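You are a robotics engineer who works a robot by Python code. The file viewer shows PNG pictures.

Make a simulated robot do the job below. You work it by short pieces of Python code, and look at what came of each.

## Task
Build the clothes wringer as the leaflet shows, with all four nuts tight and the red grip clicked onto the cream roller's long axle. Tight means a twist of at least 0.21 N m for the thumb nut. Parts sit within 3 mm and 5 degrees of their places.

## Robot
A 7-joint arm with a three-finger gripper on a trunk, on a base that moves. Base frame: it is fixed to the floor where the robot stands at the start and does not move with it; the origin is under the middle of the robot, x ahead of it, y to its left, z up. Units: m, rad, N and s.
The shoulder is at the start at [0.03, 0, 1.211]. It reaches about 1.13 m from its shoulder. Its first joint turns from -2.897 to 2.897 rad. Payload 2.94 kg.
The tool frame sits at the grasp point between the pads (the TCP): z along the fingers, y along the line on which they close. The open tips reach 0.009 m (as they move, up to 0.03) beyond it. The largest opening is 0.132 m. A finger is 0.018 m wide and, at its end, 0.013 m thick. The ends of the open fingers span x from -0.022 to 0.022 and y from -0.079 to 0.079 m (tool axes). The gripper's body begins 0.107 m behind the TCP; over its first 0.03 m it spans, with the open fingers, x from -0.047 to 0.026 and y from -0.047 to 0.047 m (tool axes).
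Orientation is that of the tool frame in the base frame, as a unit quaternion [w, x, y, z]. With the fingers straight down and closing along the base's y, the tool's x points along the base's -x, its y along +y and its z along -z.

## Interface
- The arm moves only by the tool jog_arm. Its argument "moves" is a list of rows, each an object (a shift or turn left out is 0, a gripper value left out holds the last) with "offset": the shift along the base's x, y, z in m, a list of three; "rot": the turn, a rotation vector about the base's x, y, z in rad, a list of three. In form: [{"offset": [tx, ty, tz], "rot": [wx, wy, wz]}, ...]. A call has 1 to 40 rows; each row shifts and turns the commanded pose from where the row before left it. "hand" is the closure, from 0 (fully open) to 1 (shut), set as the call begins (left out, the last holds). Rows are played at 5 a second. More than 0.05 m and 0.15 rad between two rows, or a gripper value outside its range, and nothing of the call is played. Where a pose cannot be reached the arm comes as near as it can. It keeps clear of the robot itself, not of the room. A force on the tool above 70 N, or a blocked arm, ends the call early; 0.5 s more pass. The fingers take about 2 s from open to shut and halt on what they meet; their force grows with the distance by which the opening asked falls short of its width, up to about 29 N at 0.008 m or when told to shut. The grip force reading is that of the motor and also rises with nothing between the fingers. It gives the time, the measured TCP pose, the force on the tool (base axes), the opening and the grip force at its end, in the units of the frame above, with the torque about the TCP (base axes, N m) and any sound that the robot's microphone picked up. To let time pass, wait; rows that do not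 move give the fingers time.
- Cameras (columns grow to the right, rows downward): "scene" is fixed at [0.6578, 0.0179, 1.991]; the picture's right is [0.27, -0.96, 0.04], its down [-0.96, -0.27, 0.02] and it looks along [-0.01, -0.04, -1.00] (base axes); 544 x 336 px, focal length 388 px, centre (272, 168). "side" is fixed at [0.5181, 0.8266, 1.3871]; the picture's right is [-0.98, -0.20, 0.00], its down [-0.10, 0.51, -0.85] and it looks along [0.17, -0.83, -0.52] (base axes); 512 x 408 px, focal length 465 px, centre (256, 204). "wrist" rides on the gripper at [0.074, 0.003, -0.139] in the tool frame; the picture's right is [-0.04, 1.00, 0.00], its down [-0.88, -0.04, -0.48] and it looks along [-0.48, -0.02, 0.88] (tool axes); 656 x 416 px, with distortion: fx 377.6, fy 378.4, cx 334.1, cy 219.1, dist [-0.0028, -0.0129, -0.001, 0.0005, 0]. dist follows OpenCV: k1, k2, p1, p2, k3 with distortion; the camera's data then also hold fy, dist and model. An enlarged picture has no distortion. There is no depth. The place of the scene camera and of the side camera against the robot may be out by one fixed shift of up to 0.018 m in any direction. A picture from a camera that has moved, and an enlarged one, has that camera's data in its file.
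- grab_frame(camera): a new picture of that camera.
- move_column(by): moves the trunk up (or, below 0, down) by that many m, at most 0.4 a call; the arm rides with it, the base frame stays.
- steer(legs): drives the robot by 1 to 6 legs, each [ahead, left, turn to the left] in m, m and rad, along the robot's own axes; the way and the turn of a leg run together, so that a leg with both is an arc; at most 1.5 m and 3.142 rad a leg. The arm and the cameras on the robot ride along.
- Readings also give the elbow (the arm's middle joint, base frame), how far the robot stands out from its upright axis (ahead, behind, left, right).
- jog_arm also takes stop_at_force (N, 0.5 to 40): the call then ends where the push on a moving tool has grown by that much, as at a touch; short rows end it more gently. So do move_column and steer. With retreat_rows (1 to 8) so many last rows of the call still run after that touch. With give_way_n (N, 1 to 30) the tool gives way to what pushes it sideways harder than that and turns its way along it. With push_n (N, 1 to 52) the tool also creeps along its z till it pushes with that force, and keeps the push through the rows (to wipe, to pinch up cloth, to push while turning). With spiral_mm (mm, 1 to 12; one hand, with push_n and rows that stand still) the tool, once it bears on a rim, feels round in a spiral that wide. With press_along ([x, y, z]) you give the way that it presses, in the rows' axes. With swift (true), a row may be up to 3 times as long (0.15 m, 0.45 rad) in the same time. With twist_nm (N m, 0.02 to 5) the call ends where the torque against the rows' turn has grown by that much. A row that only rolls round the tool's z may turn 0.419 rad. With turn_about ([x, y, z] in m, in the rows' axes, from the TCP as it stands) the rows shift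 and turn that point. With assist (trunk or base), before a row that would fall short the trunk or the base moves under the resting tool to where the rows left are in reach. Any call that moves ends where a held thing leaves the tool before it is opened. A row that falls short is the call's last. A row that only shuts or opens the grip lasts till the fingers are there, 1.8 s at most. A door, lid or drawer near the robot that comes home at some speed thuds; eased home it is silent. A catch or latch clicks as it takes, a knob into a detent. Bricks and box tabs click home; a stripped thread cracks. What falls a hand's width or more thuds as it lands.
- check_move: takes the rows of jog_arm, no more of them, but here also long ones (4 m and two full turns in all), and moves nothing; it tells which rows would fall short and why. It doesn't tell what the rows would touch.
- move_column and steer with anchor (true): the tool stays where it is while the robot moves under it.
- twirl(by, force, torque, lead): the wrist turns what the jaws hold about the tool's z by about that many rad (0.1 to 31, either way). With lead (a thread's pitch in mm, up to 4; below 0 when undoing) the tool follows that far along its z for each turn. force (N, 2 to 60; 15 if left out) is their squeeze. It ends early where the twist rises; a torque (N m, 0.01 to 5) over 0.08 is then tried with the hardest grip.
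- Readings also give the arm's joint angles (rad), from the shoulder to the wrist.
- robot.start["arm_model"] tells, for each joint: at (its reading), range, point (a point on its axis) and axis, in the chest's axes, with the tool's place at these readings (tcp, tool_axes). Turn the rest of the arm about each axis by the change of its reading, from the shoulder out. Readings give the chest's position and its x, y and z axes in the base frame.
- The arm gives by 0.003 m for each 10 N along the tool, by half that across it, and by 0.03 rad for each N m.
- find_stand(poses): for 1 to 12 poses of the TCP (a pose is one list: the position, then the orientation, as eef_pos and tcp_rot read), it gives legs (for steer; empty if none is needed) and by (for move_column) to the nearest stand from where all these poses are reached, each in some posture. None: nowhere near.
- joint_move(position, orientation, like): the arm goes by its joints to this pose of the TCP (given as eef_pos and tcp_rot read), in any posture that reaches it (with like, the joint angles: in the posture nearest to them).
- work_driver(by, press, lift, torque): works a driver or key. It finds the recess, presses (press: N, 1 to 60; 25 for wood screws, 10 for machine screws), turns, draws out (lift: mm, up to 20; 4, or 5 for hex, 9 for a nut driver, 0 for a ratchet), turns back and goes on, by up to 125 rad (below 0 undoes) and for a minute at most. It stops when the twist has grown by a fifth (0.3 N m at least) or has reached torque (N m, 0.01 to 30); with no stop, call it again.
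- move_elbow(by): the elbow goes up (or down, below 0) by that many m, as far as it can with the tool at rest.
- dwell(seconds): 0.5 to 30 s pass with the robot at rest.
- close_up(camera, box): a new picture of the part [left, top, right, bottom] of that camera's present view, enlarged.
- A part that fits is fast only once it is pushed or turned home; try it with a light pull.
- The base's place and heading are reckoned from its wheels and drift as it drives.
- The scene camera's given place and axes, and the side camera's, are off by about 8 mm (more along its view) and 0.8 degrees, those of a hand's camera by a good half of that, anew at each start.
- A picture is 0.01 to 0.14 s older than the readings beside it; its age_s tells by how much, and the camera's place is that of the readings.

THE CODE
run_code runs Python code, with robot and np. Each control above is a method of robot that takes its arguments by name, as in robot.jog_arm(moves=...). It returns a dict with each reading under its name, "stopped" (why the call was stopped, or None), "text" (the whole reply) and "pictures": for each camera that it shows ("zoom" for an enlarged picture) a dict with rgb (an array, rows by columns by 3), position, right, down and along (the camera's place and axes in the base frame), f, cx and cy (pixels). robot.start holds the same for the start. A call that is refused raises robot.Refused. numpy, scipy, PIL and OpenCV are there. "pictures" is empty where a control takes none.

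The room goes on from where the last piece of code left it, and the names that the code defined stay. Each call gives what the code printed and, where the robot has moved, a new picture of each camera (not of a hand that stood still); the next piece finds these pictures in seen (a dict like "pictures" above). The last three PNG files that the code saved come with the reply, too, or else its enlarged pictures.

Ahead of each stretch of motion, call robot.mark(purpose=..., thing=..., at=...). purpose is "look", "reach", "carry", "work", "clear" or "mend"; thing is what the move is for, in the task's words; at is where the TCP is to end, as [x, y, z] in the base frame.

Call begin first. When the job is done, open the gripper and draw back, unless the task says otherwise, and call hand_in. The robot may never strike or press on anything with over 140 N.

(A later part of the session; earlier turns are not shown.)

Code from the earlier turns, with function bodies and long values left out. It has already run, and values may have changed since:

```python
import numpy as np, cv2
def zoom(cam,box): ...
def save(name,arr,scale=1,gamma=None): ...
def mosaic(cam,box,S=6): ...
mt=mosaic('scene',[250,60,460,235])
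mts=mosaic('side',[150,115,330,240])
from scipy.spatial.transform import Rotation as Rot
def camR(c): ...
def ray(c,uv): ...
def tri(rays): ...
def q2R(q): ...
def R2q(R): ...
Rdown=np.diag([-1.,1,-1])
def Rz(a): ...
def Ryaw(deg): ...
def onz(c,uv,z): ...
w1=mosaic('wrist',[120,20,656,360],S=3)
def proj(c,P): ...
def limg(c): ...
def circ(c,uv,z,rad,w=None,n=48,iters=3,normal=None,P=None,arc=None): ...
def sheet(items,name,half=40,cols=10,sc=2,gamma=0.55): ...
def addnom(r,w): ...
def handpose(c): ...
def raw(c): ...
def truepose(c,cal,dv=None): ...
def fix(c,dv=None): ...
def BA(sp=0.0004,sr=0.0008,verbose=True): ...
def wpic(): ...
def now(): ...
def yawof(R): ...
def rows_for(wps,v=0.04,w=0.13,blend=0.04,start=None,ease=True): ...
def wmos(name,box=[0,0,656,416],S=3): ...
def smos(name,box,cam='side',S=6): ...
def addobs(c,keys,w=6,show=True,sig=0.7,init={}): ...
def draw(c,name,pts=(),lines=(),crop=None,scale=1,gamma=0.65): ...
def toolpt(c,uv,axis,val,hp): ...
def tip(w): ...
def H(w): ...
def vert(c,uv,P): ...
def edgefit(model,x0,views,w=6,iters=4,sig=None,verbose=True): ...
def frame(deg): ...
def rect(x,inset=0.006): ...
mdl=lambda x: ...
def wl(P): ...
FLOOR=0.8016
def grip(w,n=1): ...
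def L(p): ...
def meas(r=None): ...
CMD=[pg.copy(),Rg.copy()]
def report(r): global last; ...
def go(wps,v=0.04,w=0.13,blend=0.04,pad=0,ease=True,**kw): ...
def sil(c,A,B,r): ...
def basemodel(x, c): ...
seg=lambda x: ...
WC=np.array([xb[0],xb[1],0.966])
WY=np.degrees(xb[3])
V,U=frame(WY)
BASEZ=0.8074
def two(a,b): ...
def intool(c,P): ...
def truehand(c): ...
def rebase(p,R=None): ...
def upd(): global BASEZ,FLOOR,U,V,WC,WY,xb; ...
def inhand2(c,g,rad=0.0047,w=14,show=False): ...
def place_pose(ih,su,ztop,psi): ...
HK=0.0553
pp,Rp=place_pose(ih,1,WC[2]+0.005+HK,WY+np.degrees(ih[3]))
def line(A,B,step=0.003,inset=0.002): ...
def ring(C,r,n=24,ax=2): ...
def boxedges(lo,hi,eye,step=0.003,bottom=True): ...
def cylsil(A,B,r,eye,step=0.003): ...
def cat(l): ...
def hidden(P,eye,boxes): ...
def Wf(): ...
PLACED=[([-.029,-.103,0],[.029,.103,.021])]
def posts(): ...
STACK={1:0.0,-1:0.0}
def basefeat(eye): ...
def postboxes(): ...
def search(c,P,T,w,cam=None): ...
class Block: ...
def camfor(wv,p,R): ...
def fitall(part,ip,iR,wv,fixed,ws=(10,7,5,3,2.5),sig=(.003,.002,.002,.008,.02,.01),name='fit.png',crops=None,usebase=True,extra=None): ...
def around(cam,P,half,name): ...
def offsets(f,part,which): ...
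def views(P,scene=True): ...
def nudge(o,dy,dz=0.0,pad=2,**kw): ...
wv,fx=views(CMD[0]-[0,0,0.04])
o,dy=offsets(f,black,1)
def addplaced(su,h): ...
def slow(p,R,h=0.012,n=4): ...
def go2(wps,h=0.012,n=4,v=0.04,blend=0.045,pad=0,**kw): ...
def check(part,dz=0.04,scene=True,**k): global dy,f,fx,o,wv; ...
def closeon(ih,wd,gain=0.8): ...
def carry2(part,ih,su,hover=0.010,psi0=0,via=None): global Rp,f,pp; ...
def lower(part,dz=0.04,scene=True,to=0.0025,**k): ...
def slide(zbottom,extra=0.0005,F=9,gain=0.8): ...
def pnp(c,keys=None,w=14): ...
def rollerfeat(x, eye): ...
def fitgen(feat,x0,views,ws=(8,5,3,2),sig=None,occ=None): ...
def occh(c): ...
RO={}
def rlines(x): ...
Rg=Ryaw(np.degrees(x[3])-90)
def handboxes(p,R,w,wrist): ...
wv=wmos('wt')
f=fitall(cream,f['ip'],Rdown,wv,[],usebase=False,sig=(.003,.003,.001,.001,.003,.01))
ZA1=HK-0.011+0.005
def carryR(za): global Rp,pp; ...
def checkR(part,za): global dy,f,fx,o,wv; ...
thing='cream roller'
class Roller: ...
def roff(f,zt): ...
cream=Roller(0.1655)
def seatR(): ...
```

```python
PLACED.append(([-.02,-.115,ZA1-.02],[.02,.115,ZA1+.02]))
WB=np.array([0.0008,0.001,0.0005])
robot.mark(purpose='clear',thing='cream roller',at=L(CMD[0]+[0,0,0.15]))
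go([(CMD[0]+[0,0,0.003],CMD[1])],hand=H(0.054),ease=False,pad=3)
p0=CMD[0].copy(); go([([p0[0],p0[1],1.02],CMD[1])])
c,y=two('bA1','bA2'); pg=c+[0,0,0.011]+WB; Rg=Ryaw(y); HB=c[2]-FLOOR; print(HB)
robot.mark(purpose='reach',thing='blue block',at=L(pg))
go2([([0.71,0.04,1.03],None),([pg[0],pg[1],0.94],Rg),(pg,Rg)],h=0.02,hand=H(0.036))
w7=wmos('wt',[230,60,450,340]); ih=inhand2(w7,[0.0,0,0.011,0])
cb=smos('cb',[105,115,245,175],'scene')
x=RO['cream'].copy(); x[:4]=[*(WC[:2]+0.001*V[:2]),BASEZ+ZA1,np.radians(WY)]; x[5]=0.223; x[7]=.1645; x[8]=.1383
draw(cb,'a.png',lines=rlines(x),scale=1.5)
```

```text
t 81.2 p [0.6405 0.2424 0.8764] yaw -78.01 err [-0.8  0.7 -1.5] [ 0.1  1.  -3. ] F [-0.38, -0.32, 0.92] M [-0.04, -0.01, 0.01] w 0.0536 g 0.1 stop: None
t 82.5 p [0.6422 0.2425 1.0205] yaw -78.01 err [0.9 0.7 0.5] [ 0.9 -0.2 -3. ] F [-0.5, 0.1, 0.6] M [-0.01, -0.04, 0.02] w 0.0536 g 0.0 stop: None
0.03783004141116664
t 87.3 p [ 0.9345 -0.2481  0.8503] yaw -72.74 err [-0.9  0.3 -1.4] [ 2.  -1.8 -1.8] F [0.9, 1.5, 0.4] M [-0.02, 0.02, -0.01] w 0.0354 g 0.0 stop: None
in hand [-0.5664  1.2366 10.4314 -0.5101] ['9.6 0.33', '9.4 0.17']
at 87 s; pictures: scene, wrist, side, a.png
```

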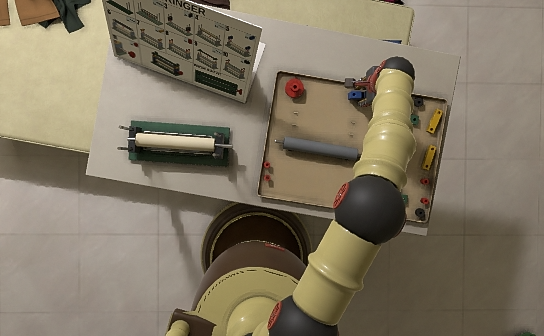

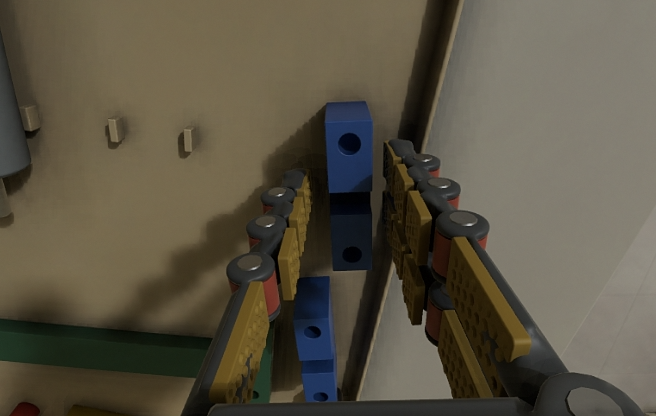

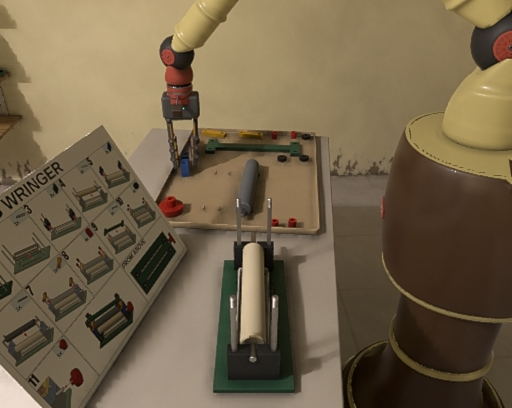

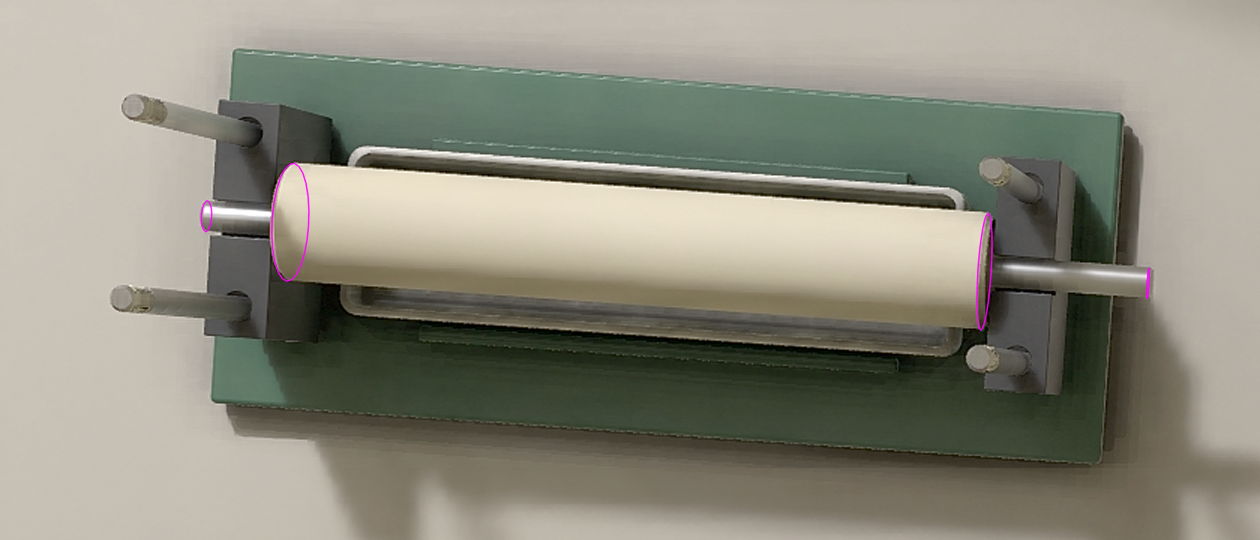

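```python
def tang():
    d=CMD[0][:2]-np.array([0.245,-0.122]); d/=np.linalg.norm(d); return np.array([-d[1],d[0],0])
def lower(part,dz,scene,to=0.003,gain=1.0,ff=0.0,**k):
    m=o.mean(0); go([(CMD[0]-gain*(m[0]*V+m[1]*U)+ff*tang()+[0,0,min(0,to-o[:,2].min())],Rz(np.radians(-dy*gain))@CMD[1])],v=0.003,pad=1); check(part,dz,scene,**k)
    return np.linalg.norm(o[:,:2],axis=1).max()
def put(part,su,dz=0.03,tol=0.0014,**k):
    sc=su==1; check(part,dz,sc,**k)
    e=lower(part,dz,sc,to=0.0035,ff=-0.001,**k)
    if e>tol: e=lower(part,dz,sc,to=0.0015,gain=0.7,**k)
    if e>0.0018: print('NOT ALIGNED'); return None
    return slide(BASEZ+STACK[su],extra=0.0,gain=0.5)
closeon(ih,0.020)
w8=wmos('wt',[230,60,450,340]); ih=inhand2(w8,[0.0,0,0.011,0])
blue=Block(HB,l=0.076)
BIAS={1:np.array([-0.7,1.7,1.2])/1000,-1:np.array([0.2,1.6,1.0])/1000}
robot.mark(purpose='carry',thing='blue block',at=L(WC+0.125*U+[0,0,BASEZ+HK+HB+0.011-WC[2]]))
carry2(blue,ih,1,via=[0.70,0.05]); s_=put(blue,1)
```

```text
t 89.3 p [ 0.9364 -0.25    0.8497] yaw -72.72 err [-0.  -1.9 -2. ] [ 2.5 -2.9 -1.5] F [-0.03, 0.09, -0.17] M [0.01, -0.01, 0.0] w 0.02 g 25.1 stop: None
in hand [0.5834 0.0569 9.3413 2.565 ] ['9.7 0.18', '9.6 0.18']
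t 95.0 p [0.612  0.3673 1.0249] yaw 12.40 err [-0.9  1.1  0.1] [-2.6  3.4  1.7] F [0.9, 0.4, -0.2] M [0.01, 0.01, 0.01] w 0.02 g 26.0 stop: None
fit [('wrist', 'part', 125, 0.56), ('wrist', 'base', 186, 0.38), ('side', 'part', 101, 0.24), ('scene', 'part', 87, 0.25)] hand dev [ 0.2 -2.5 -1.1 -0.4 -2.7 -0.7] part dev [-0.1  0.   0.2 -2.2  0.2 -2.4]
holes off (v,u,z) mm [[-1.3, 0.7, 9.9], [-1.3, 0.5, 10.0]] lean(v,u) mrad [1.5 0.6] yaw off 0.19
t 96.1 p [0.6148 0.3663 1.0179] yaw 12.43 err [-0.2  1.  -0.6] [-1.8  3.5  5.7] F [0.8, -0.6, -0.6] M [0.02, 0.0, 0.0] w 0.02 g 25.1 stop: None
fit [('wrist', 'part', 127, 0.52), ('wrist', 'base', 183, 0.26), ('side', 'part', 103, 0.23), ('scene', 'part', 76, 0.27)] hand dev [ 0.2 -2.4 -0.7 -0.6 -2.8 -1.3] part dev [ 0.1  0.  -0.2 -0.9  0.7  1.2]
holes off (v,u,z) mm [[1.2, -0.8, 3.5], [1.2, -0.9, 3.6]] lean(v,u) mrad [ 2.1 -0.9] yaw off 0.12
t 96.9 p [0.6137 0.3658 1.0171] yaw 11.82 err [-0.4  0.1  0.7] [-2.8  4.4 -3.6] F [0.4, 0.5, 0.0] M [0.01, 0.01, 0.01] w 0.02 g 25.4 stop: None
fit [('wrist', 'part', 125, 0.49), ('wrist', 'base', 179, 0.26), ('side', 'part', 102, 0.25), ('scene', 'part', 85, 0.27)] hand dev [ 1.  -1.3 -2.1 -0.9 -3.   0.9] part dev [-0.   0.   0.1  0.  -0.  -0.3]
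holes off (v,u,z) mm [[1.0, -0.4, 1.3], [1.0, -0.0, 1.5]] lean(v,u) mrad [3.1 0.2] yaw off -0.35
t 102.4 p [0.6133 0.368  0.9134] yaw 11.90 err [-0.3  2.2  1.3] [-1.2  3.9 -5.4] F [-1.2, -0.4, 5.5] M [0.0, 0.05, 0.03] w 0.02 g 25.2 stop: None
short by 1.3 mm
at 102 s; pictures: scene, wrist, side, fit.png
```

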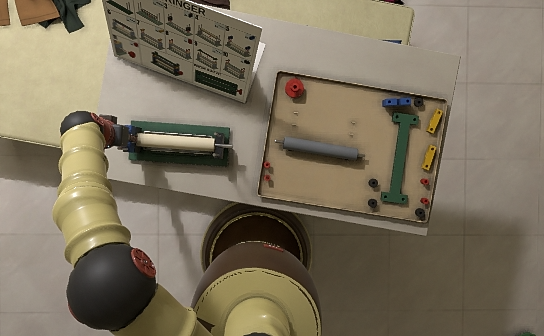

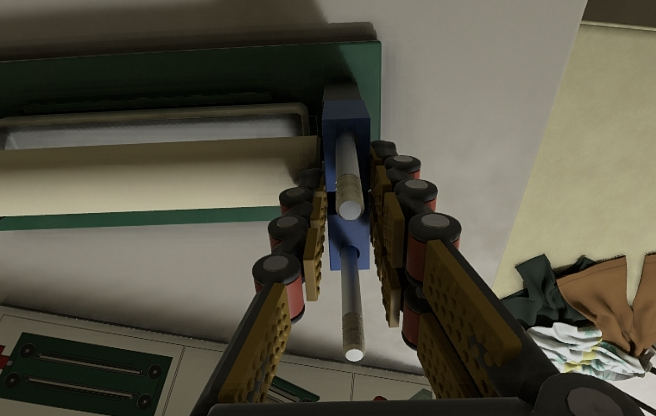

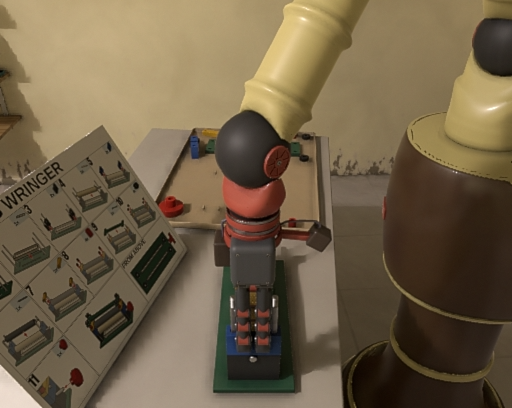

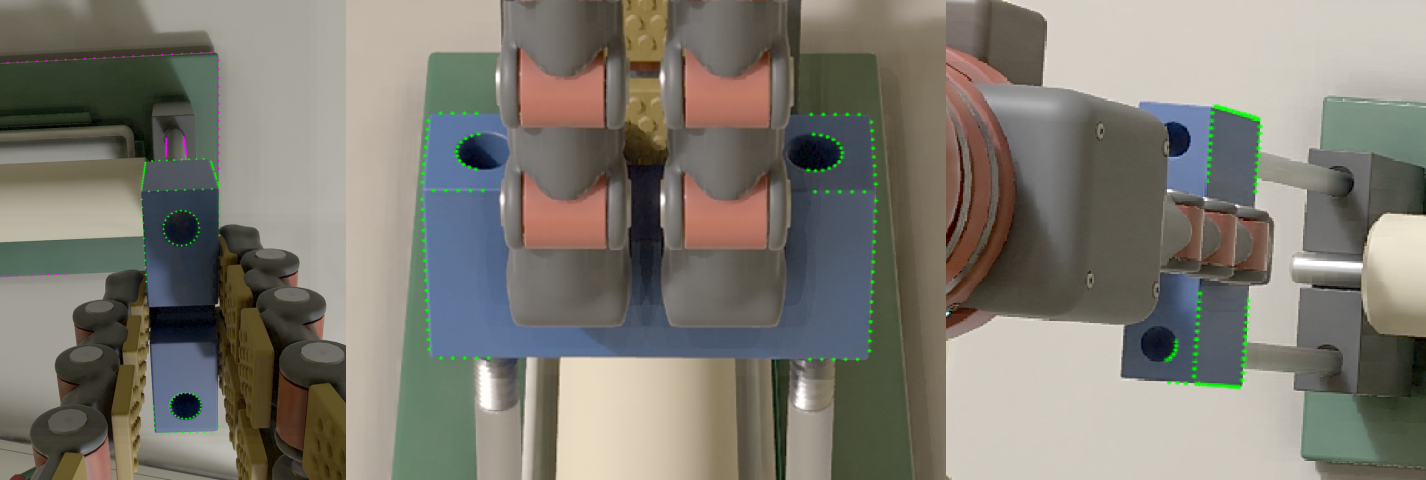

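```python
def put(part,su,dz=0.03,tol=0.0014,**k):
    sc=su==1; check(part,dz,sc,**k)
    e=lower(part,dz,sc,to=0.0035,gain=0.85,ff=-0.0004,**k)
    if e>tol: e=lower(part,dz,sc,to=0.0015,gain=0.7,**k)
    if e>0.0018: print('NOT ALIGNED'); return None
    return slide(BASEZ+STACK[su],extra=0.0,gain=0.5)
addplaced(1,HB)
robot.mark(purpose='clear',thing='blue block',at=L(CMD[0]+[0,0,0.12]))
grip(0.036)
c,y=two('bB1','bB2'); pg=c+[0,0,0.0115]+WB; Rg=Ryaw(y); p0=CMD[0].copy()
robot.mark(purpose='reach',thing='blue block',at=L(pg))
go2([([p0[0],p0[1],1.045],CMD[1]),([0.69,0.04,1.045],Ryaw(-20)),([pg[0],pg[1],0.94],Rg),(pg,Rg)],h=0.02,blend=0.035)
w7=wmos('wB'); ih=inhand2(w7,[0.0,0,0.011,0])
assert np.abs(ih[:2]).max()<0.004
closeon(ih,0.020)
w8=wmos('wt',[230,60,450,340]); ih=inhand2(w8,[0.0,0,0.011,0])
robot.mark(purpose='carry',thing='blue block',at=L(WC-0.125*U+[0,0,BASEZ+HK+HB+0.011-WC[2]]))
carry2(blue,ih,-1,via=[0.73,-0.02]); s_=put(blue,-1)
```

```text
t 103.6 p [0.6139 0.3679 0.9142] yaw 11.90 err [0.3 2.1 2.2] [-3.5  4.1 -5.3] F [-0.55, 0.0, 0.1] M [0.02, 0.01, -0.01] w 0.0364 g 0.2 stop: None
t 110.7 p [ 0.9463 -0.3575  0.8509] yaw -71.38 err [ 0.5  0.1 -1.3] [2.6 0.6 0.6] F [0.8, -1.1, 0.1] M [-0.03, 0.01, -0.02] w 0.0364 g 0.1 stop: None
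in hand [-1.1177 -0.0084 10.8571  4.0617] ['9.6 0.30', '9.3 0.19']
t 112.1 p [ 0.9462 -0.3577  0.8508] yaw -71.38 err [ 0.5 -0.1 -1.4] [3.  1.2 0.7] F [0.07, -0.02, 0.1] M [0.01, 0.01, 0.04] w 0.0202 g 26.0 stop: None
in hand [-0.8826  0.0514 10.4919  4.0366] ['9.6 0.17', '9.4 0.23']
t 117.9 p [0.6649 0.1215 1.0238] yaw 12.34 err [-0.  -0.3 -2. ] [ 5.4  2.6 -0.9] F [0.2, -0.7, -0.6] M [0.01, 0.0, -0.03] w 0.0202 g 25.9 stop: None
fit [('wrist', 'part', 129, 0.56), ('wrist', 'base', 148, 0.31), ('side', 'part', 132, 0.25)] hand dev [ 0.3 -1.8 -1.1 -0.2 -2.2  1.1] part dev [-0.  -0.1 -0.  -0.5  2.  -1.9]
holes off (v,u,z) mm [[0.3, -0.4, 8.0], [0.3, -0.5, 8.0]] lean(v,u) mrad [ 1.3 -5.7] yaw off 0.12
t 118.8 p [0.6657 0.122  1.0195] yaw 12.30 err [ 0.9  0.2 -1.8] [5.  3.7 0.2] F [-0.2, -0.3, -0.4] M [0.01, 0.0, 0.0] w 0.0202 g 25.4 stop: None
fit [('wrist', 'part', 129, 0.5), ('wrist', 'base', 144, 0.26), ('side', 'part', 132, 0.27)] hand dev [-0.5 -2.1 -1.1 -0.8 -2.1  1.8] part dev [ 0.   0.  -0.   0.3 -0.9  0.3]
holes off (v,u,z) mm [[0.4, -0.2, 3.6], [0.4, -0.4, 3.7]] lean(v,u) mrad [ 1.8 -4.6] yaw off 0.10
t 124.5 p [0.665  0.1212 0.9136] yaw 12.35 err [ 0.4 -0.6 -1. ] [3.3 2.5 2. ] F [-1.4, 1.2, 4.1] M [0.02, 0.04, 0.03] w 0.0202 g 26.2 stop: None
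short by -1.0 mm
at 125 s; pictures: scene, wrist, side, fit.png
```

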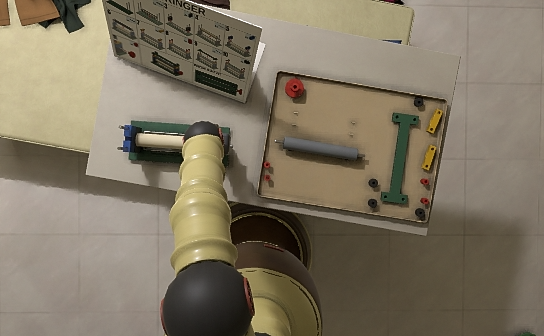

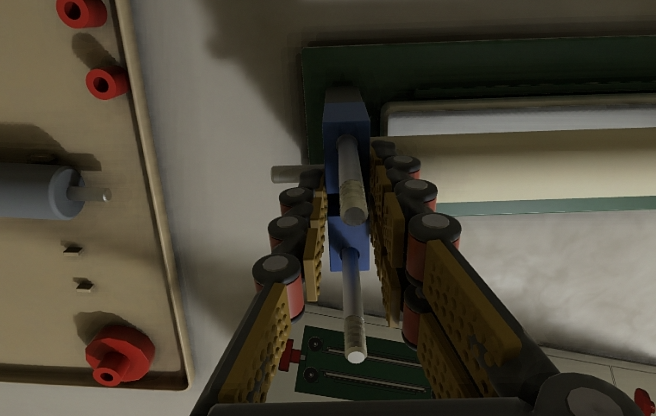

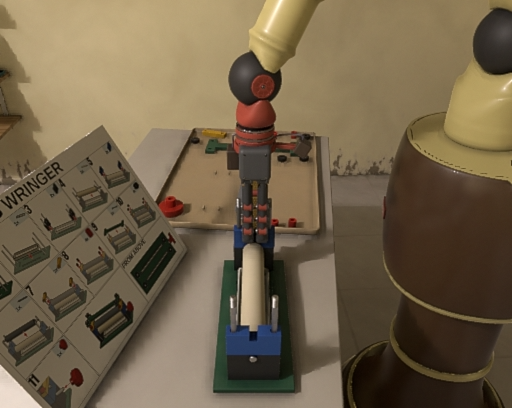

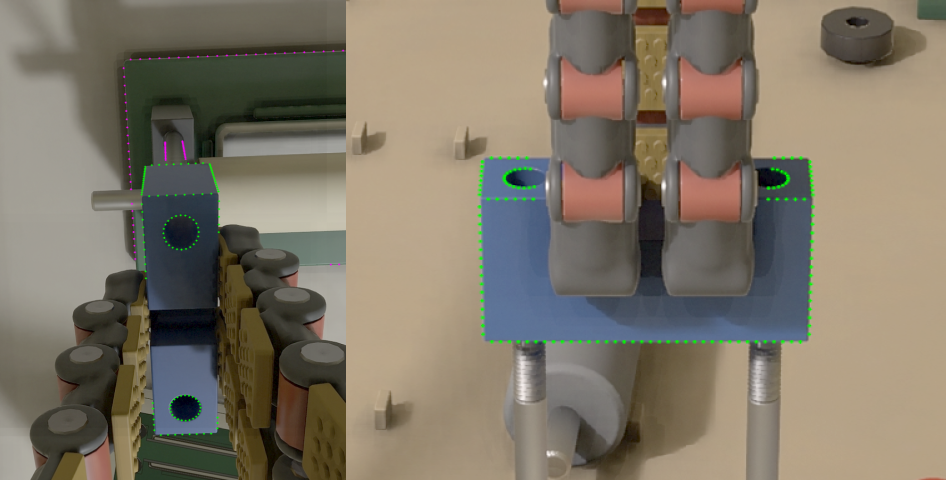

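```python
addplaced(-1,HB)
class Roller2(Roller):
    def feat(s,eye):
        l=[Roller.feat(s,eye)]
        for sg,a in((-1,.1393),(1,s.long)):
            if eye[0]*sg>0.14:
                th=np.linspace(0,2*np.pi,40,endpoint=False); r=.004; P=np.c_[np.full(40,sg*a),r*np.cos(th),r*np.sin(th)]; T=np.c_[0*th,-np.sin(th),np.cos(th)]
                k=(P[:,1]*eye[1]+P[:,2]*eye[2])/r/np.hypot(eye[1],eye[2])<-0.4; l.append((P[k],T[k]))
        return cat(l)
grey=Roller2(0.1393); ZA2=ZA1+HB
robot.mark(purpose='clear',thing='blue block',at=L(CMD[0]+[0,0,0.11]))
grip(0.036)
CMD[0]=CMD[0]+[0,0,-0.0012]
p0=CMD[0].copy(); go([([p0[0],p0[1],1.02],CMD[1])])
x=RO['grey']; pg=x[:3]+[0,0,0.019]+WB; Rg=Ryaw(np.degrees(x[3])-90)
robot.mark(purpose='reach',thing='grey roller',at=L(pg))
go2([([0.69,0.03,1.03],Ryaw(-15)),([pg[0],pg[1],0.94],Rg),(pg,Rg)],h=0.02,hand=H(0.056))
wv=wmos('wt'); hp,hR=meas()
f=fitall(grey,hR.T@(x[:3]-hp),Rdown,wv,[],usebase=False,sig=(.003,.003,.001,.001,.003,.01)); print(f['ip'])
assert abs(f['ip'][1])<0.004
go([(CMD[0]+CMD[1]@np.array([0,0.7*f['ip'][1],0]),Rg)],hand=1.0,ease=False,pad=4)
wv=wmos('wt'); f=fitall(grey,f['ip'],Rdown,wv,[],usebase=False,sig=(.003,.003,.001,.001,.003,.01)); print(f['ip'])
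thing='grey roller'; carryR(ZA2+0.002); checkR(grey,ZA2)
```

```text
t 126.3 p [0.6648 0.1212 0.9132] yaw 12.33 err [ 0.2 -0.7 -1.4] [3.3 4.2 1.7] F [-0.15, 0.24, -0.38] M [-0.01, 0.03, -0.01] w 0.0364 g 0.1 stop: None
t 127.6 p [0.6646 0.1212 1.0227] yaw 12.33 err [ 0.1 -0.7  2.7] [2.8 5.1 1.7] F [0.8, 0.0, 0.2] M [0.02, 0.0, 0.03] w 0.0364 g 0.0 stop: None
t 132.0 p [ 0.7442 -0.1745  0.839 ] yaw -82.97 err [-0.4 -1.5 -1.7] [-1.4 -2.1  2.6] F [0.5, 0.0, 0.7] M [0.01, -0.02, -0.02] w 0.0557 g 0.1 stop: None
fit [('wrist', 'part', 87, 0.24)] hand dev [ 0.  0.  0. -0. -0.  0.] part dev [3.1 0.7 0.1 0.  1.  3.4]
[0.0036 0.0003 0.0179]
t 133.9 p [ 0.7447 -0.1743  0.8392] yaw -83.02 err [-0.1 -1.4 -1.5] [-3.6  3.1  1.7] F [-0.27, 0.07, 1.51] M [0.12, 0.01, 0.02] w 0.0372 g 28.5 stop: None
fit [('wrist', 'part', 69, 0.02)] hand dev [ 0.  0.  0. -0.  0. -0.] part dev [ 0.1 -0.4  0.2  0.   0.7  2.9]
[ 0.0038 -0.0001  0.018 ]
t 138.8 p [0.6394 0.2401 0.938 ] yaw -78.05 err [-0.5 -0.1 -0.2] [-14.3  -0.6  -3.6] F [-0.6, 2.1, 0.5] M [-0.45, -0.08, -0.03] w 0.0372 g 28.2 stop: None
fit [('wrist', 'part', 70, 0.23), ('wrist', 'base', 72, 0.2), ('side', 'part', 67, 0.02), ('scene', 'part', 62, 0.26)] hand dev [ 0.6 -1.2 -0.2  0.6 -1.6  0.1] part dev [-0.3 -0.  -0.2  0.   3.3 -0.2]
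axle ends L,R (v,u,z over seat) mm [[0.6, -0.4, 23.5], [-0.9, -0.3, 25.9]] yaw off -0.35
at 139 s; pictures: scene, wrist, side, fit.png
```

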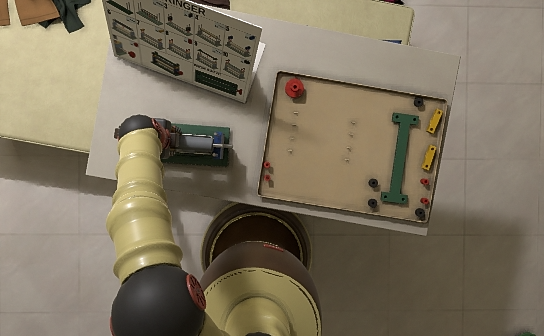

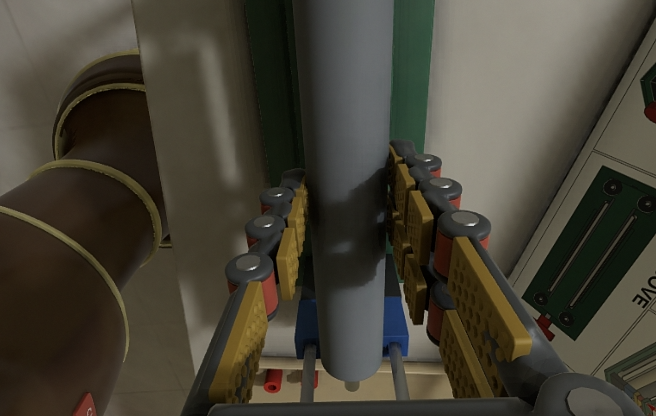

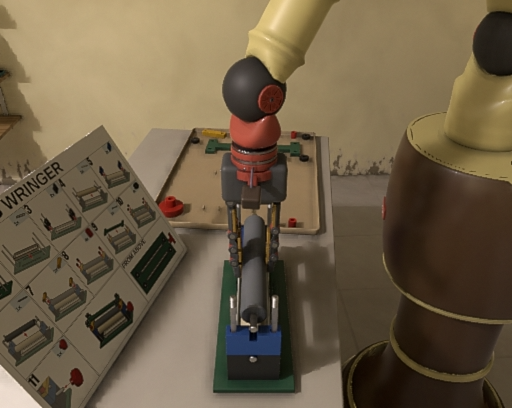

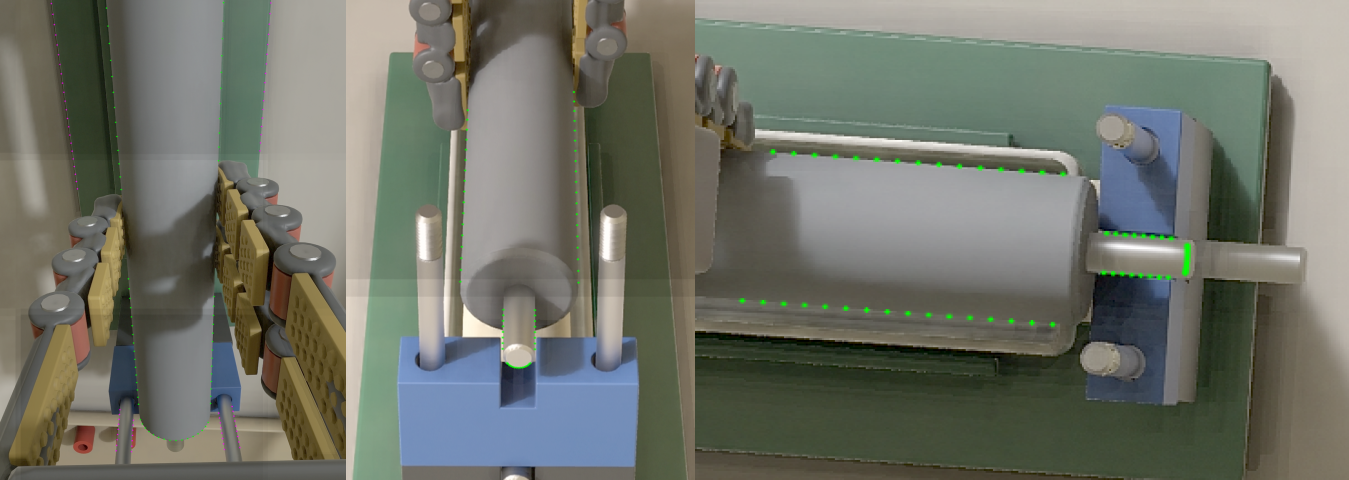

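```python
go([(CMD[0]+0.0024*U+[0,0,0.0005],Rz(np.radians(0.2))@CMD[1]),(CMD[0]+0.0024*U+[0,0,-0.008],None)],v=0.003,blend=0.001,stop_at_force=10,pad=1)
checkR(grey,ZA2)
```

```text
t 140.3 p [0.6385 0.2418 0.9281] yaw -77.66 err [-0.8 -0.9 -2.2] [ 2.2 -1.2 -0.3] F [0.2, 0.0, -3.9] M [0.02, -0.04, 0.01] w 0.0372 g 28.2 stop: None
fit [('wrist', 'part', 70, 0.06), ('wrist', 'base', 55, 0.23), ('side', 'part', 67, 0.25), ('scene', 'part', 60, 0.5)] hand dev [ 0.6 -1.1  0.1  0.3 -0.3  0.3] part dev [-0.  -0.  -0.  -0.  -3.2 -0.2]
axle ends L,R (v,u,z over seat) mm [[-0.7, 1.8, 15.5], [-0.4, 1.8, 14.7]] yaw off 0.06
at 140 s; pictures: scene, wrist, side, fit.png
```

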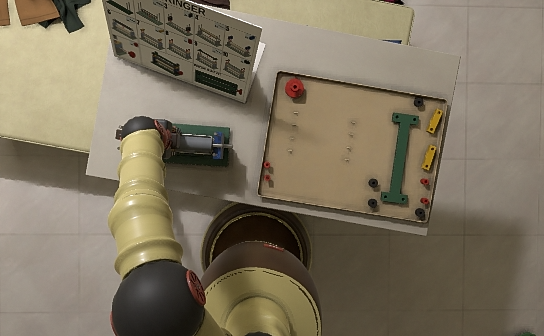

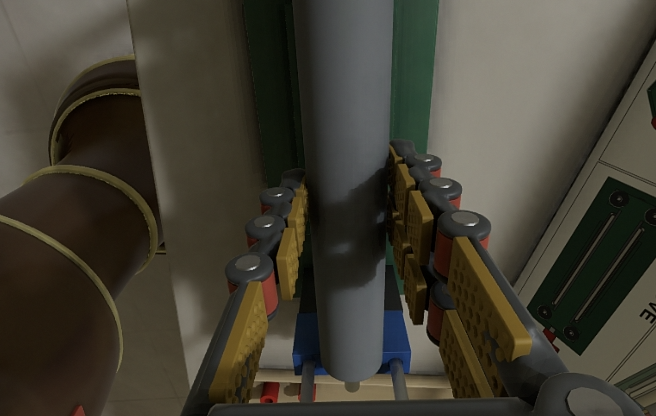

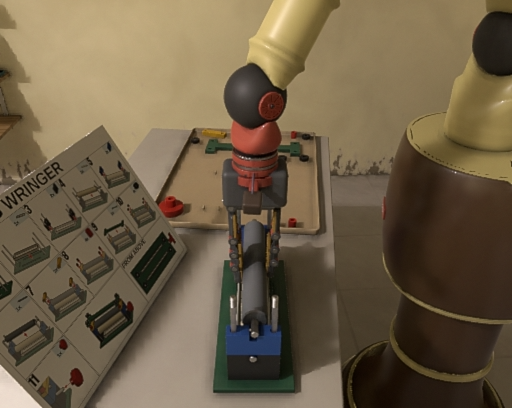

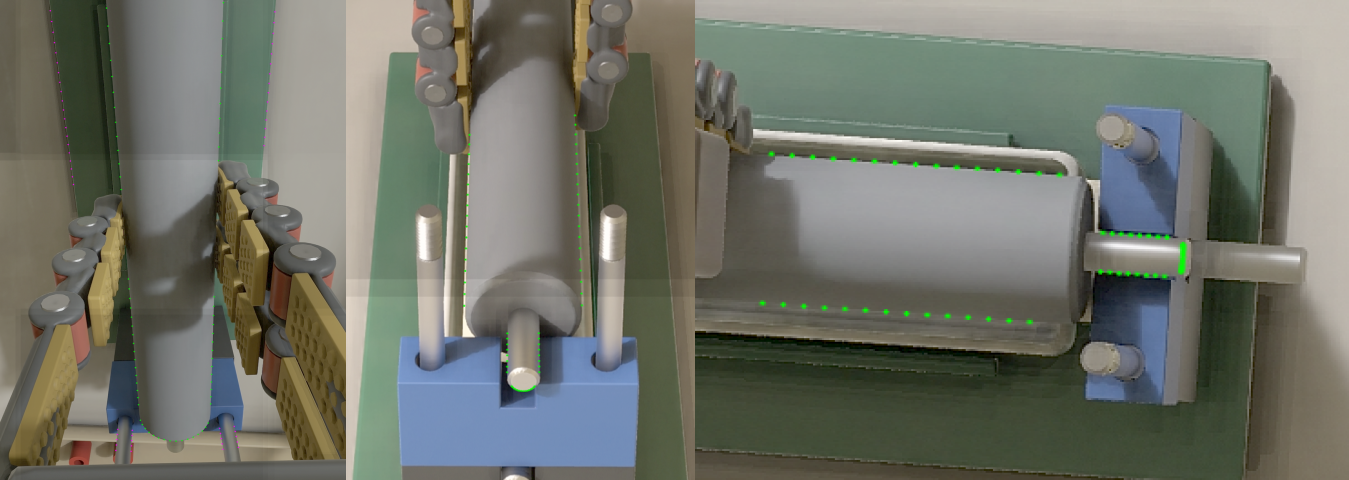

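```python
go([(CMD[0]+0.0006*V+[0,0,-0.003],CMD[1]),(CMD[0]+0.0006*V+[0,0,-0.0138],None)],v=0.003,blend=0.001,pad=2)
checkR(grey,ZA2)
```

```text
t 141.9 p [0.6403 0.2426 0.9169] yaw -77.58 err [ 0.3 -0.2  0.4] [ 2.6 -1.5  1.1] F [0.04, -0.36, -1.79] M [-0.32, -0.06, -0.08] w 0.0372 g 27.7 stop: None
fit [('wrist', 'part', 70, 0.24), ('wrist', 'base', 41, 0.04), ('side', 'part', 54, 0.02), ('scene', 'part', 45, 0.24)] hand dev [ 0.2 -1.4 -0.4  0.1 -0.9 -0.2] part dev [-0.5  0.   0.2 -0.   1.3 -0. ]
axle ends L,R (v,u,z over seat) mm [[0.6, 1.6, 3.7], [1.1, 1.6, 2.7]] yaw off 0.11
at 142 s; pictures: scene, wrist, side, fit.png
```

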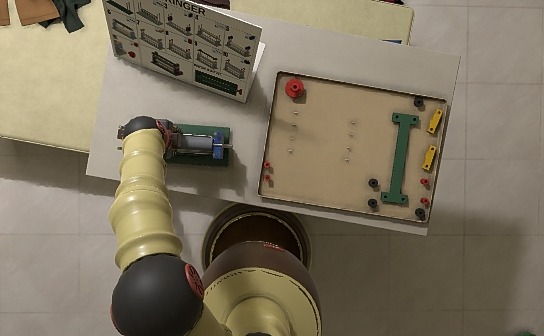

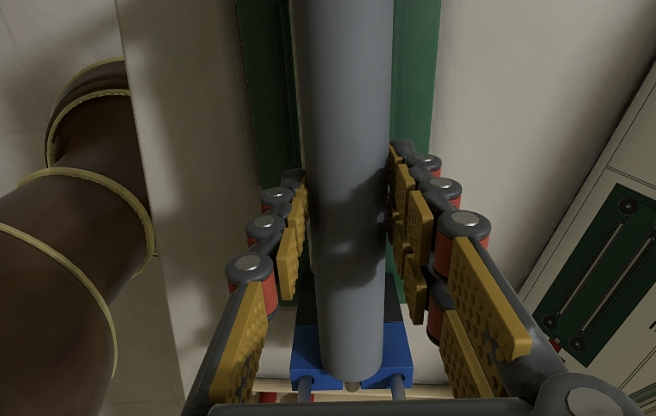

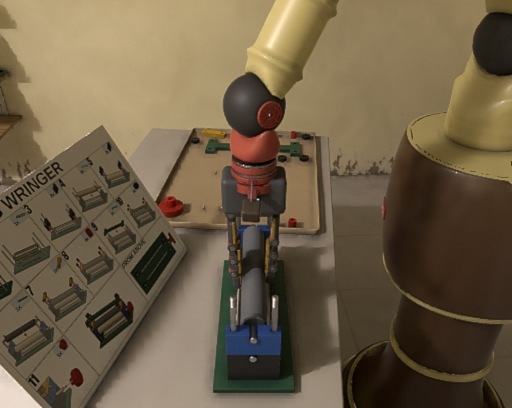

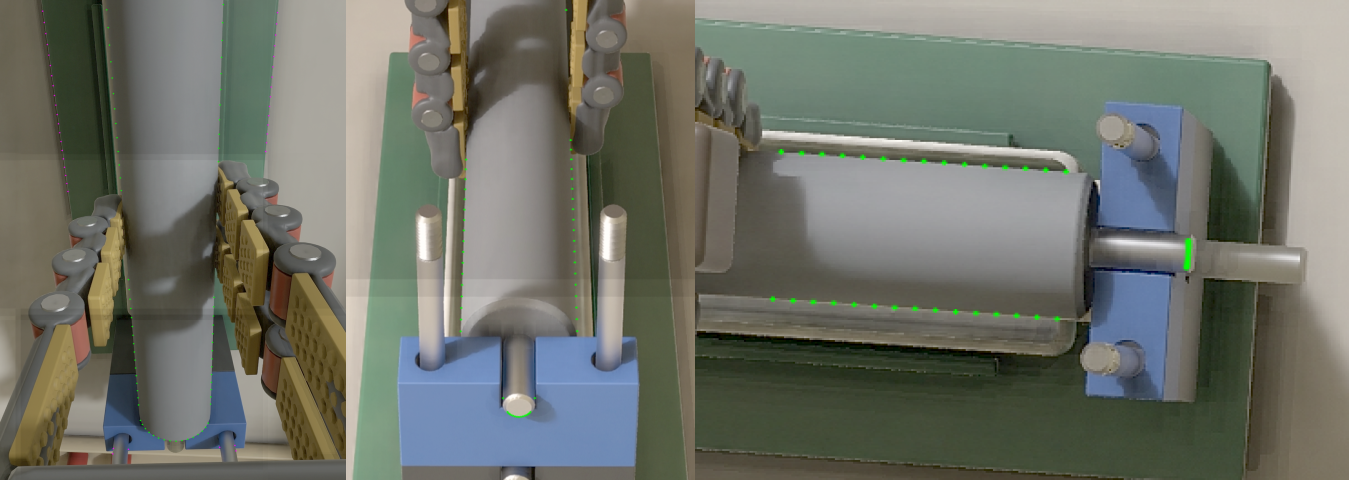

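```python
def trayfeat(x,eye):
    e1,e2=frame(np.degrees(x[3])); C=np.array(x[:3]); a,b=x[4]/2,x[5]/2; i=0.02
    l=[line(C+s*a*e1-(b-i)*e2,C+s*a*e1+(b-i)*e2,.01) for s in(1,-1)]+[line(C+s*b*e2-(a-i)*e1,C+s*b*e2+(a-i)*e1,.01) for s in(1,-1)]
    return l
def ortho(c,z,x0,x1,y0,y1,s=4000,gamma=0.6):
    X,Y=np.meshgrid(np.arange(x0,x1,1/s),np.arange(y1,y0,-1/s)); uv=proj(c,np.c_[X.ravel(),Y.ravel(),np.full(X.size,z)])
    t=cv2.remap(c['rgb'],uv[:,0].reshape(X.shape).astype(np.float32),uv[:,1].reshape(X.shape).astype(np.float32),cv2.INTER_CUBIC)
    return (255*(t/255.)**gamma).astype(np.uint8)
# rim: outer top edge of the right wall in scene and wrist views
for uvs in [((1186,262),(1069,958))]:
    for z in(0.808,0.812,0.816): print(z,[onz(mt,uv,z) for uv in uvs],[onz(w1,uv,z) for uv in((48,168),(362,965))])
save('a.png',np.vstack([ortho(c,0.8155,0.60,1.02,-0.56,-0.46,3500) for c in(mt,w1)]))
save('b.png',np.hstack([draw(mts,None,crop=[700,590,1050,740],scale=2),draw(mts,None,crop=[680,70,1030,220],scale=2)]))
```

```text
0.808 [array([ 0.9901, -0.5189,  0.808 ]), array([ 0.6263, -0.5633,  0.808 ])] [array([ 0.6244, -0.5629,  0.808 ]), array([ 0.9976, -0.5179,  0.808 ])]
0.812 [array([ 0.989 , -0.5172,  0.812 ]), array([ 0.6264, -0.5614,  0.812 ])] [array([ 0.624 , -0.5608,  0.812 ]), array([ 0.9935, -0.5163,  0.812 ])]
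0.816 [array([ 0.9878, -0.5154,  0.816 ]), array([ 0.6265, -0.5595,  0.816 ])] [array([ 0.6236, -0.5588,  0.816 ]), array([ 0.9893, -0.5147,  0.816 ])]
at 142 s; pictures: a.png, b.png
```

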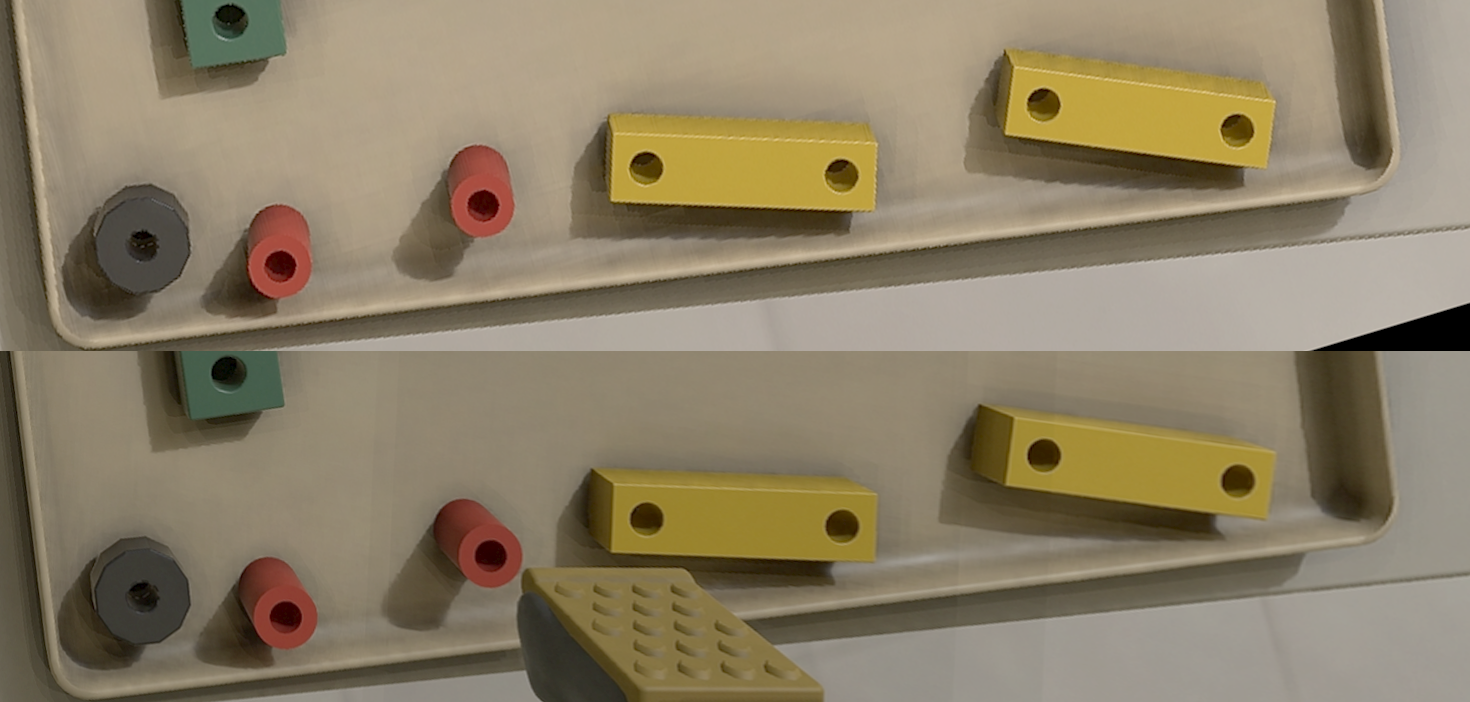

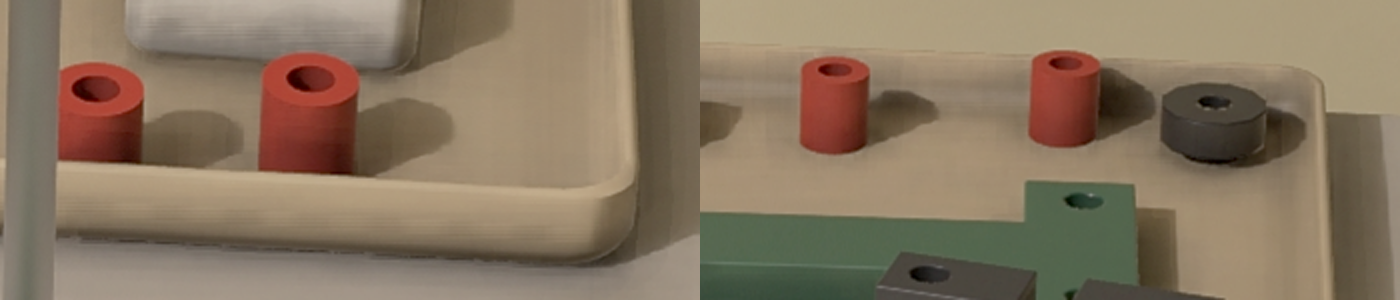

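```python
PLACED.append(([-.02,-.115,ZA2-.02],[.02,.115,ZA2+.02]))
robot.mark(purpose='clear',thing='grey roller',at=L(CMD[0]+[0,0,0.11]))
go([(CMD[0]+[0,0,-0.0005],CMD[1])],hand=H(0.087),ease=False,pad=2)
c,y=two('yA1','yA2'); HY=c[2]-FLOOR; print(HY)
pg=np.array([c[0],c[1],FLOOR+0.0035+tip(0.076)])+[0.0008,0.001,0]; Rg=Ryaw(y+90); p0=CMD[0].copy()
robot.mark(purpose='reach',thing='yellow cap',at=L(pg))
wps=[([p0[0],p0[1],1.04],CMD[1]),([0.70,-0.05,1.03],Ryaw(-10)),([pg[0],pg[1],0.92],Rg),(pg+[0,0,0.02],Rg)]
print(robot.check_move(moves=rows_for(wps,start=tuple(CMD)))['text'])
go2(wps,h=0.012,blend=0.035)
w7=wmos('wt',[200,60,500,340]); ih=inhand2(w7,[0.0,0,meas()[0][2]-c[2],np.pi/2])
draw(w7,'a.png',scale=0.7)
```

```text
t 143.5 p [0.6397 0.2419 0.9145] yaw -77.63 err [-0.2 -0.9 -1.4] [0.2 0.3 0.2] F [-0.12, -0.19, 0.2] M [-0.01, 0.01, -0.01] w 0.0864 g 0.1 stop: None
0.0134416869849735
every row is in reach
t 151.0 p [ 0.927  -0.4924  0.8531] yaw 82.55 err [ 0.6 -0.  -0.1] [2.5 8.1 0.8] F [0.7, 0.3, -0.2] M [0.0, 0.0, 0.0] w 0.0864 g 0.2 stop: None
in hand [   0.7828   -1.0728   36.9199 1570.5804] ['9.8 0.20', '9.8 0.14']
at 151 s; pictures: scene, wrist, side, a.png
```

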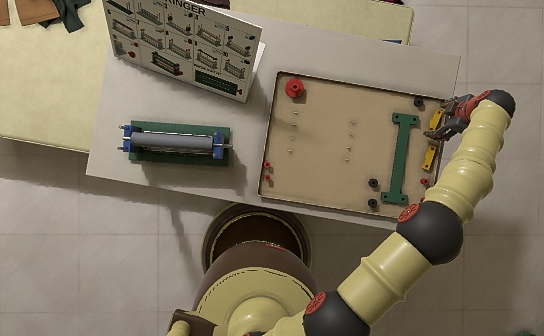

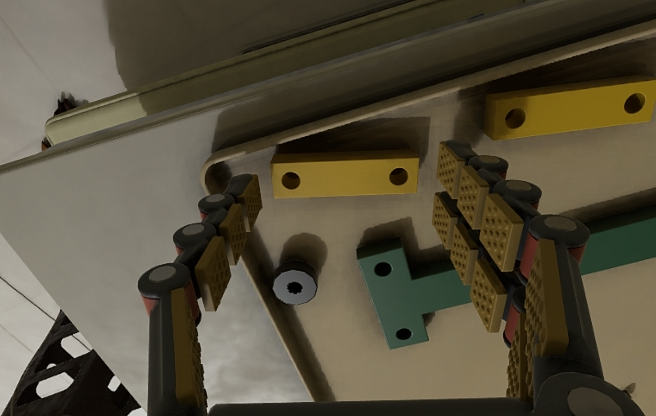

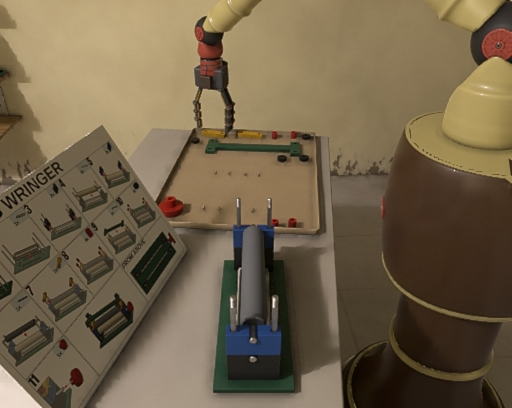

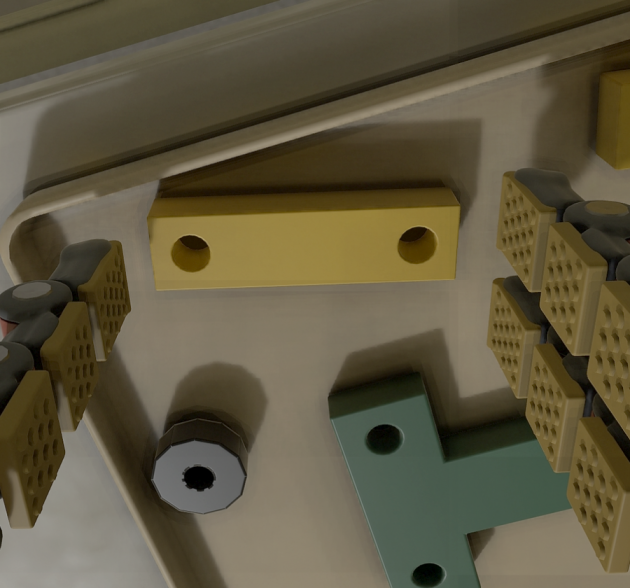

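```python
def down(ih,zt,gx=0.5,**k):
    d=CMD[1]@np.array([gx*ih[0],0.8*ih[1],0]); return go([(CMD[0]+d+[0,0,-(ih[2]-zt)],CMD[1])],v=0.005,stop_at_force=6,**k)
r=down(ih,0.0174); assert not r['stopped']
grip(0.076-0.009)
w8=wmos('wt',[200,60,500,340]); ih=inhand2(w8,[0.0,0,0.0174,np.pi/2])
yellow=Block(HY,l=0.076,notch=False)
robot.mark(purpose='carry',thing='yellow cap',at=L(WC+0.125*U+[0,0,BASEZ+HK+HB+HY+0.0174-WC[2]]))
carry2(yellow,ih,1,via=[0.71,0.03]); check(yellow,0.025,True,crops=[650,100,1400,850])
```

```text
t 152.5 p [ 0.927  -0.4926  0.8328] yaw 82.50 err [-0.2  0.2 -0.9] [3.2 7.2 0.1] F [0.9, -0.1, -0.5] M [-0.01, -0.02, -0.01] w 0.0864 g 0.1 stop: None
t 154.0 p [ 0.9269 -0.4924  0.8325] yaw 82.49 err [-0.3  0.5 -1.2] [-2.3  6.2 -0.1] F [0.04, 0.1, 0.07] M [0.02, -0.03, 0.02] w 0.0762 g 28.5 stop: None
in hand [   0.607    -0.063    17.1904 1569.4143] ['9.8 0.18', '9.9 0.17']
t 161.2 p [0.6117 0.3663 1.0062] yaw 101.97 err [-0.4 -0.5 -2.1] [-5.3  3.6 -2. ] F [-0.5, 0.3, -0.6] M [0.03, 0.0, 0.02] w 0.0762 g 27.9 stop: None
fit [('wrist', 'part', 156, 0.5), ('wrist', 'base', 85, 0.24), ('side', 'part', 156, 0.27), ('scene', 'part', 32, 0.24)] hand dev [-0.  -2.8  0.8  0.2  1.2  0.6] part dev [-0.2 -0.   1.   1.9 -2.4  4. ]
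holes off (v,u,z) mm [[-1.5, -1.3, 8.9], [-1.5, -1.0, 9.1]] lean(v,u) mrad [3.9 1.6] yaw off -0.31
at 161 s; pictures: scene, wrist, side, fit.png
```

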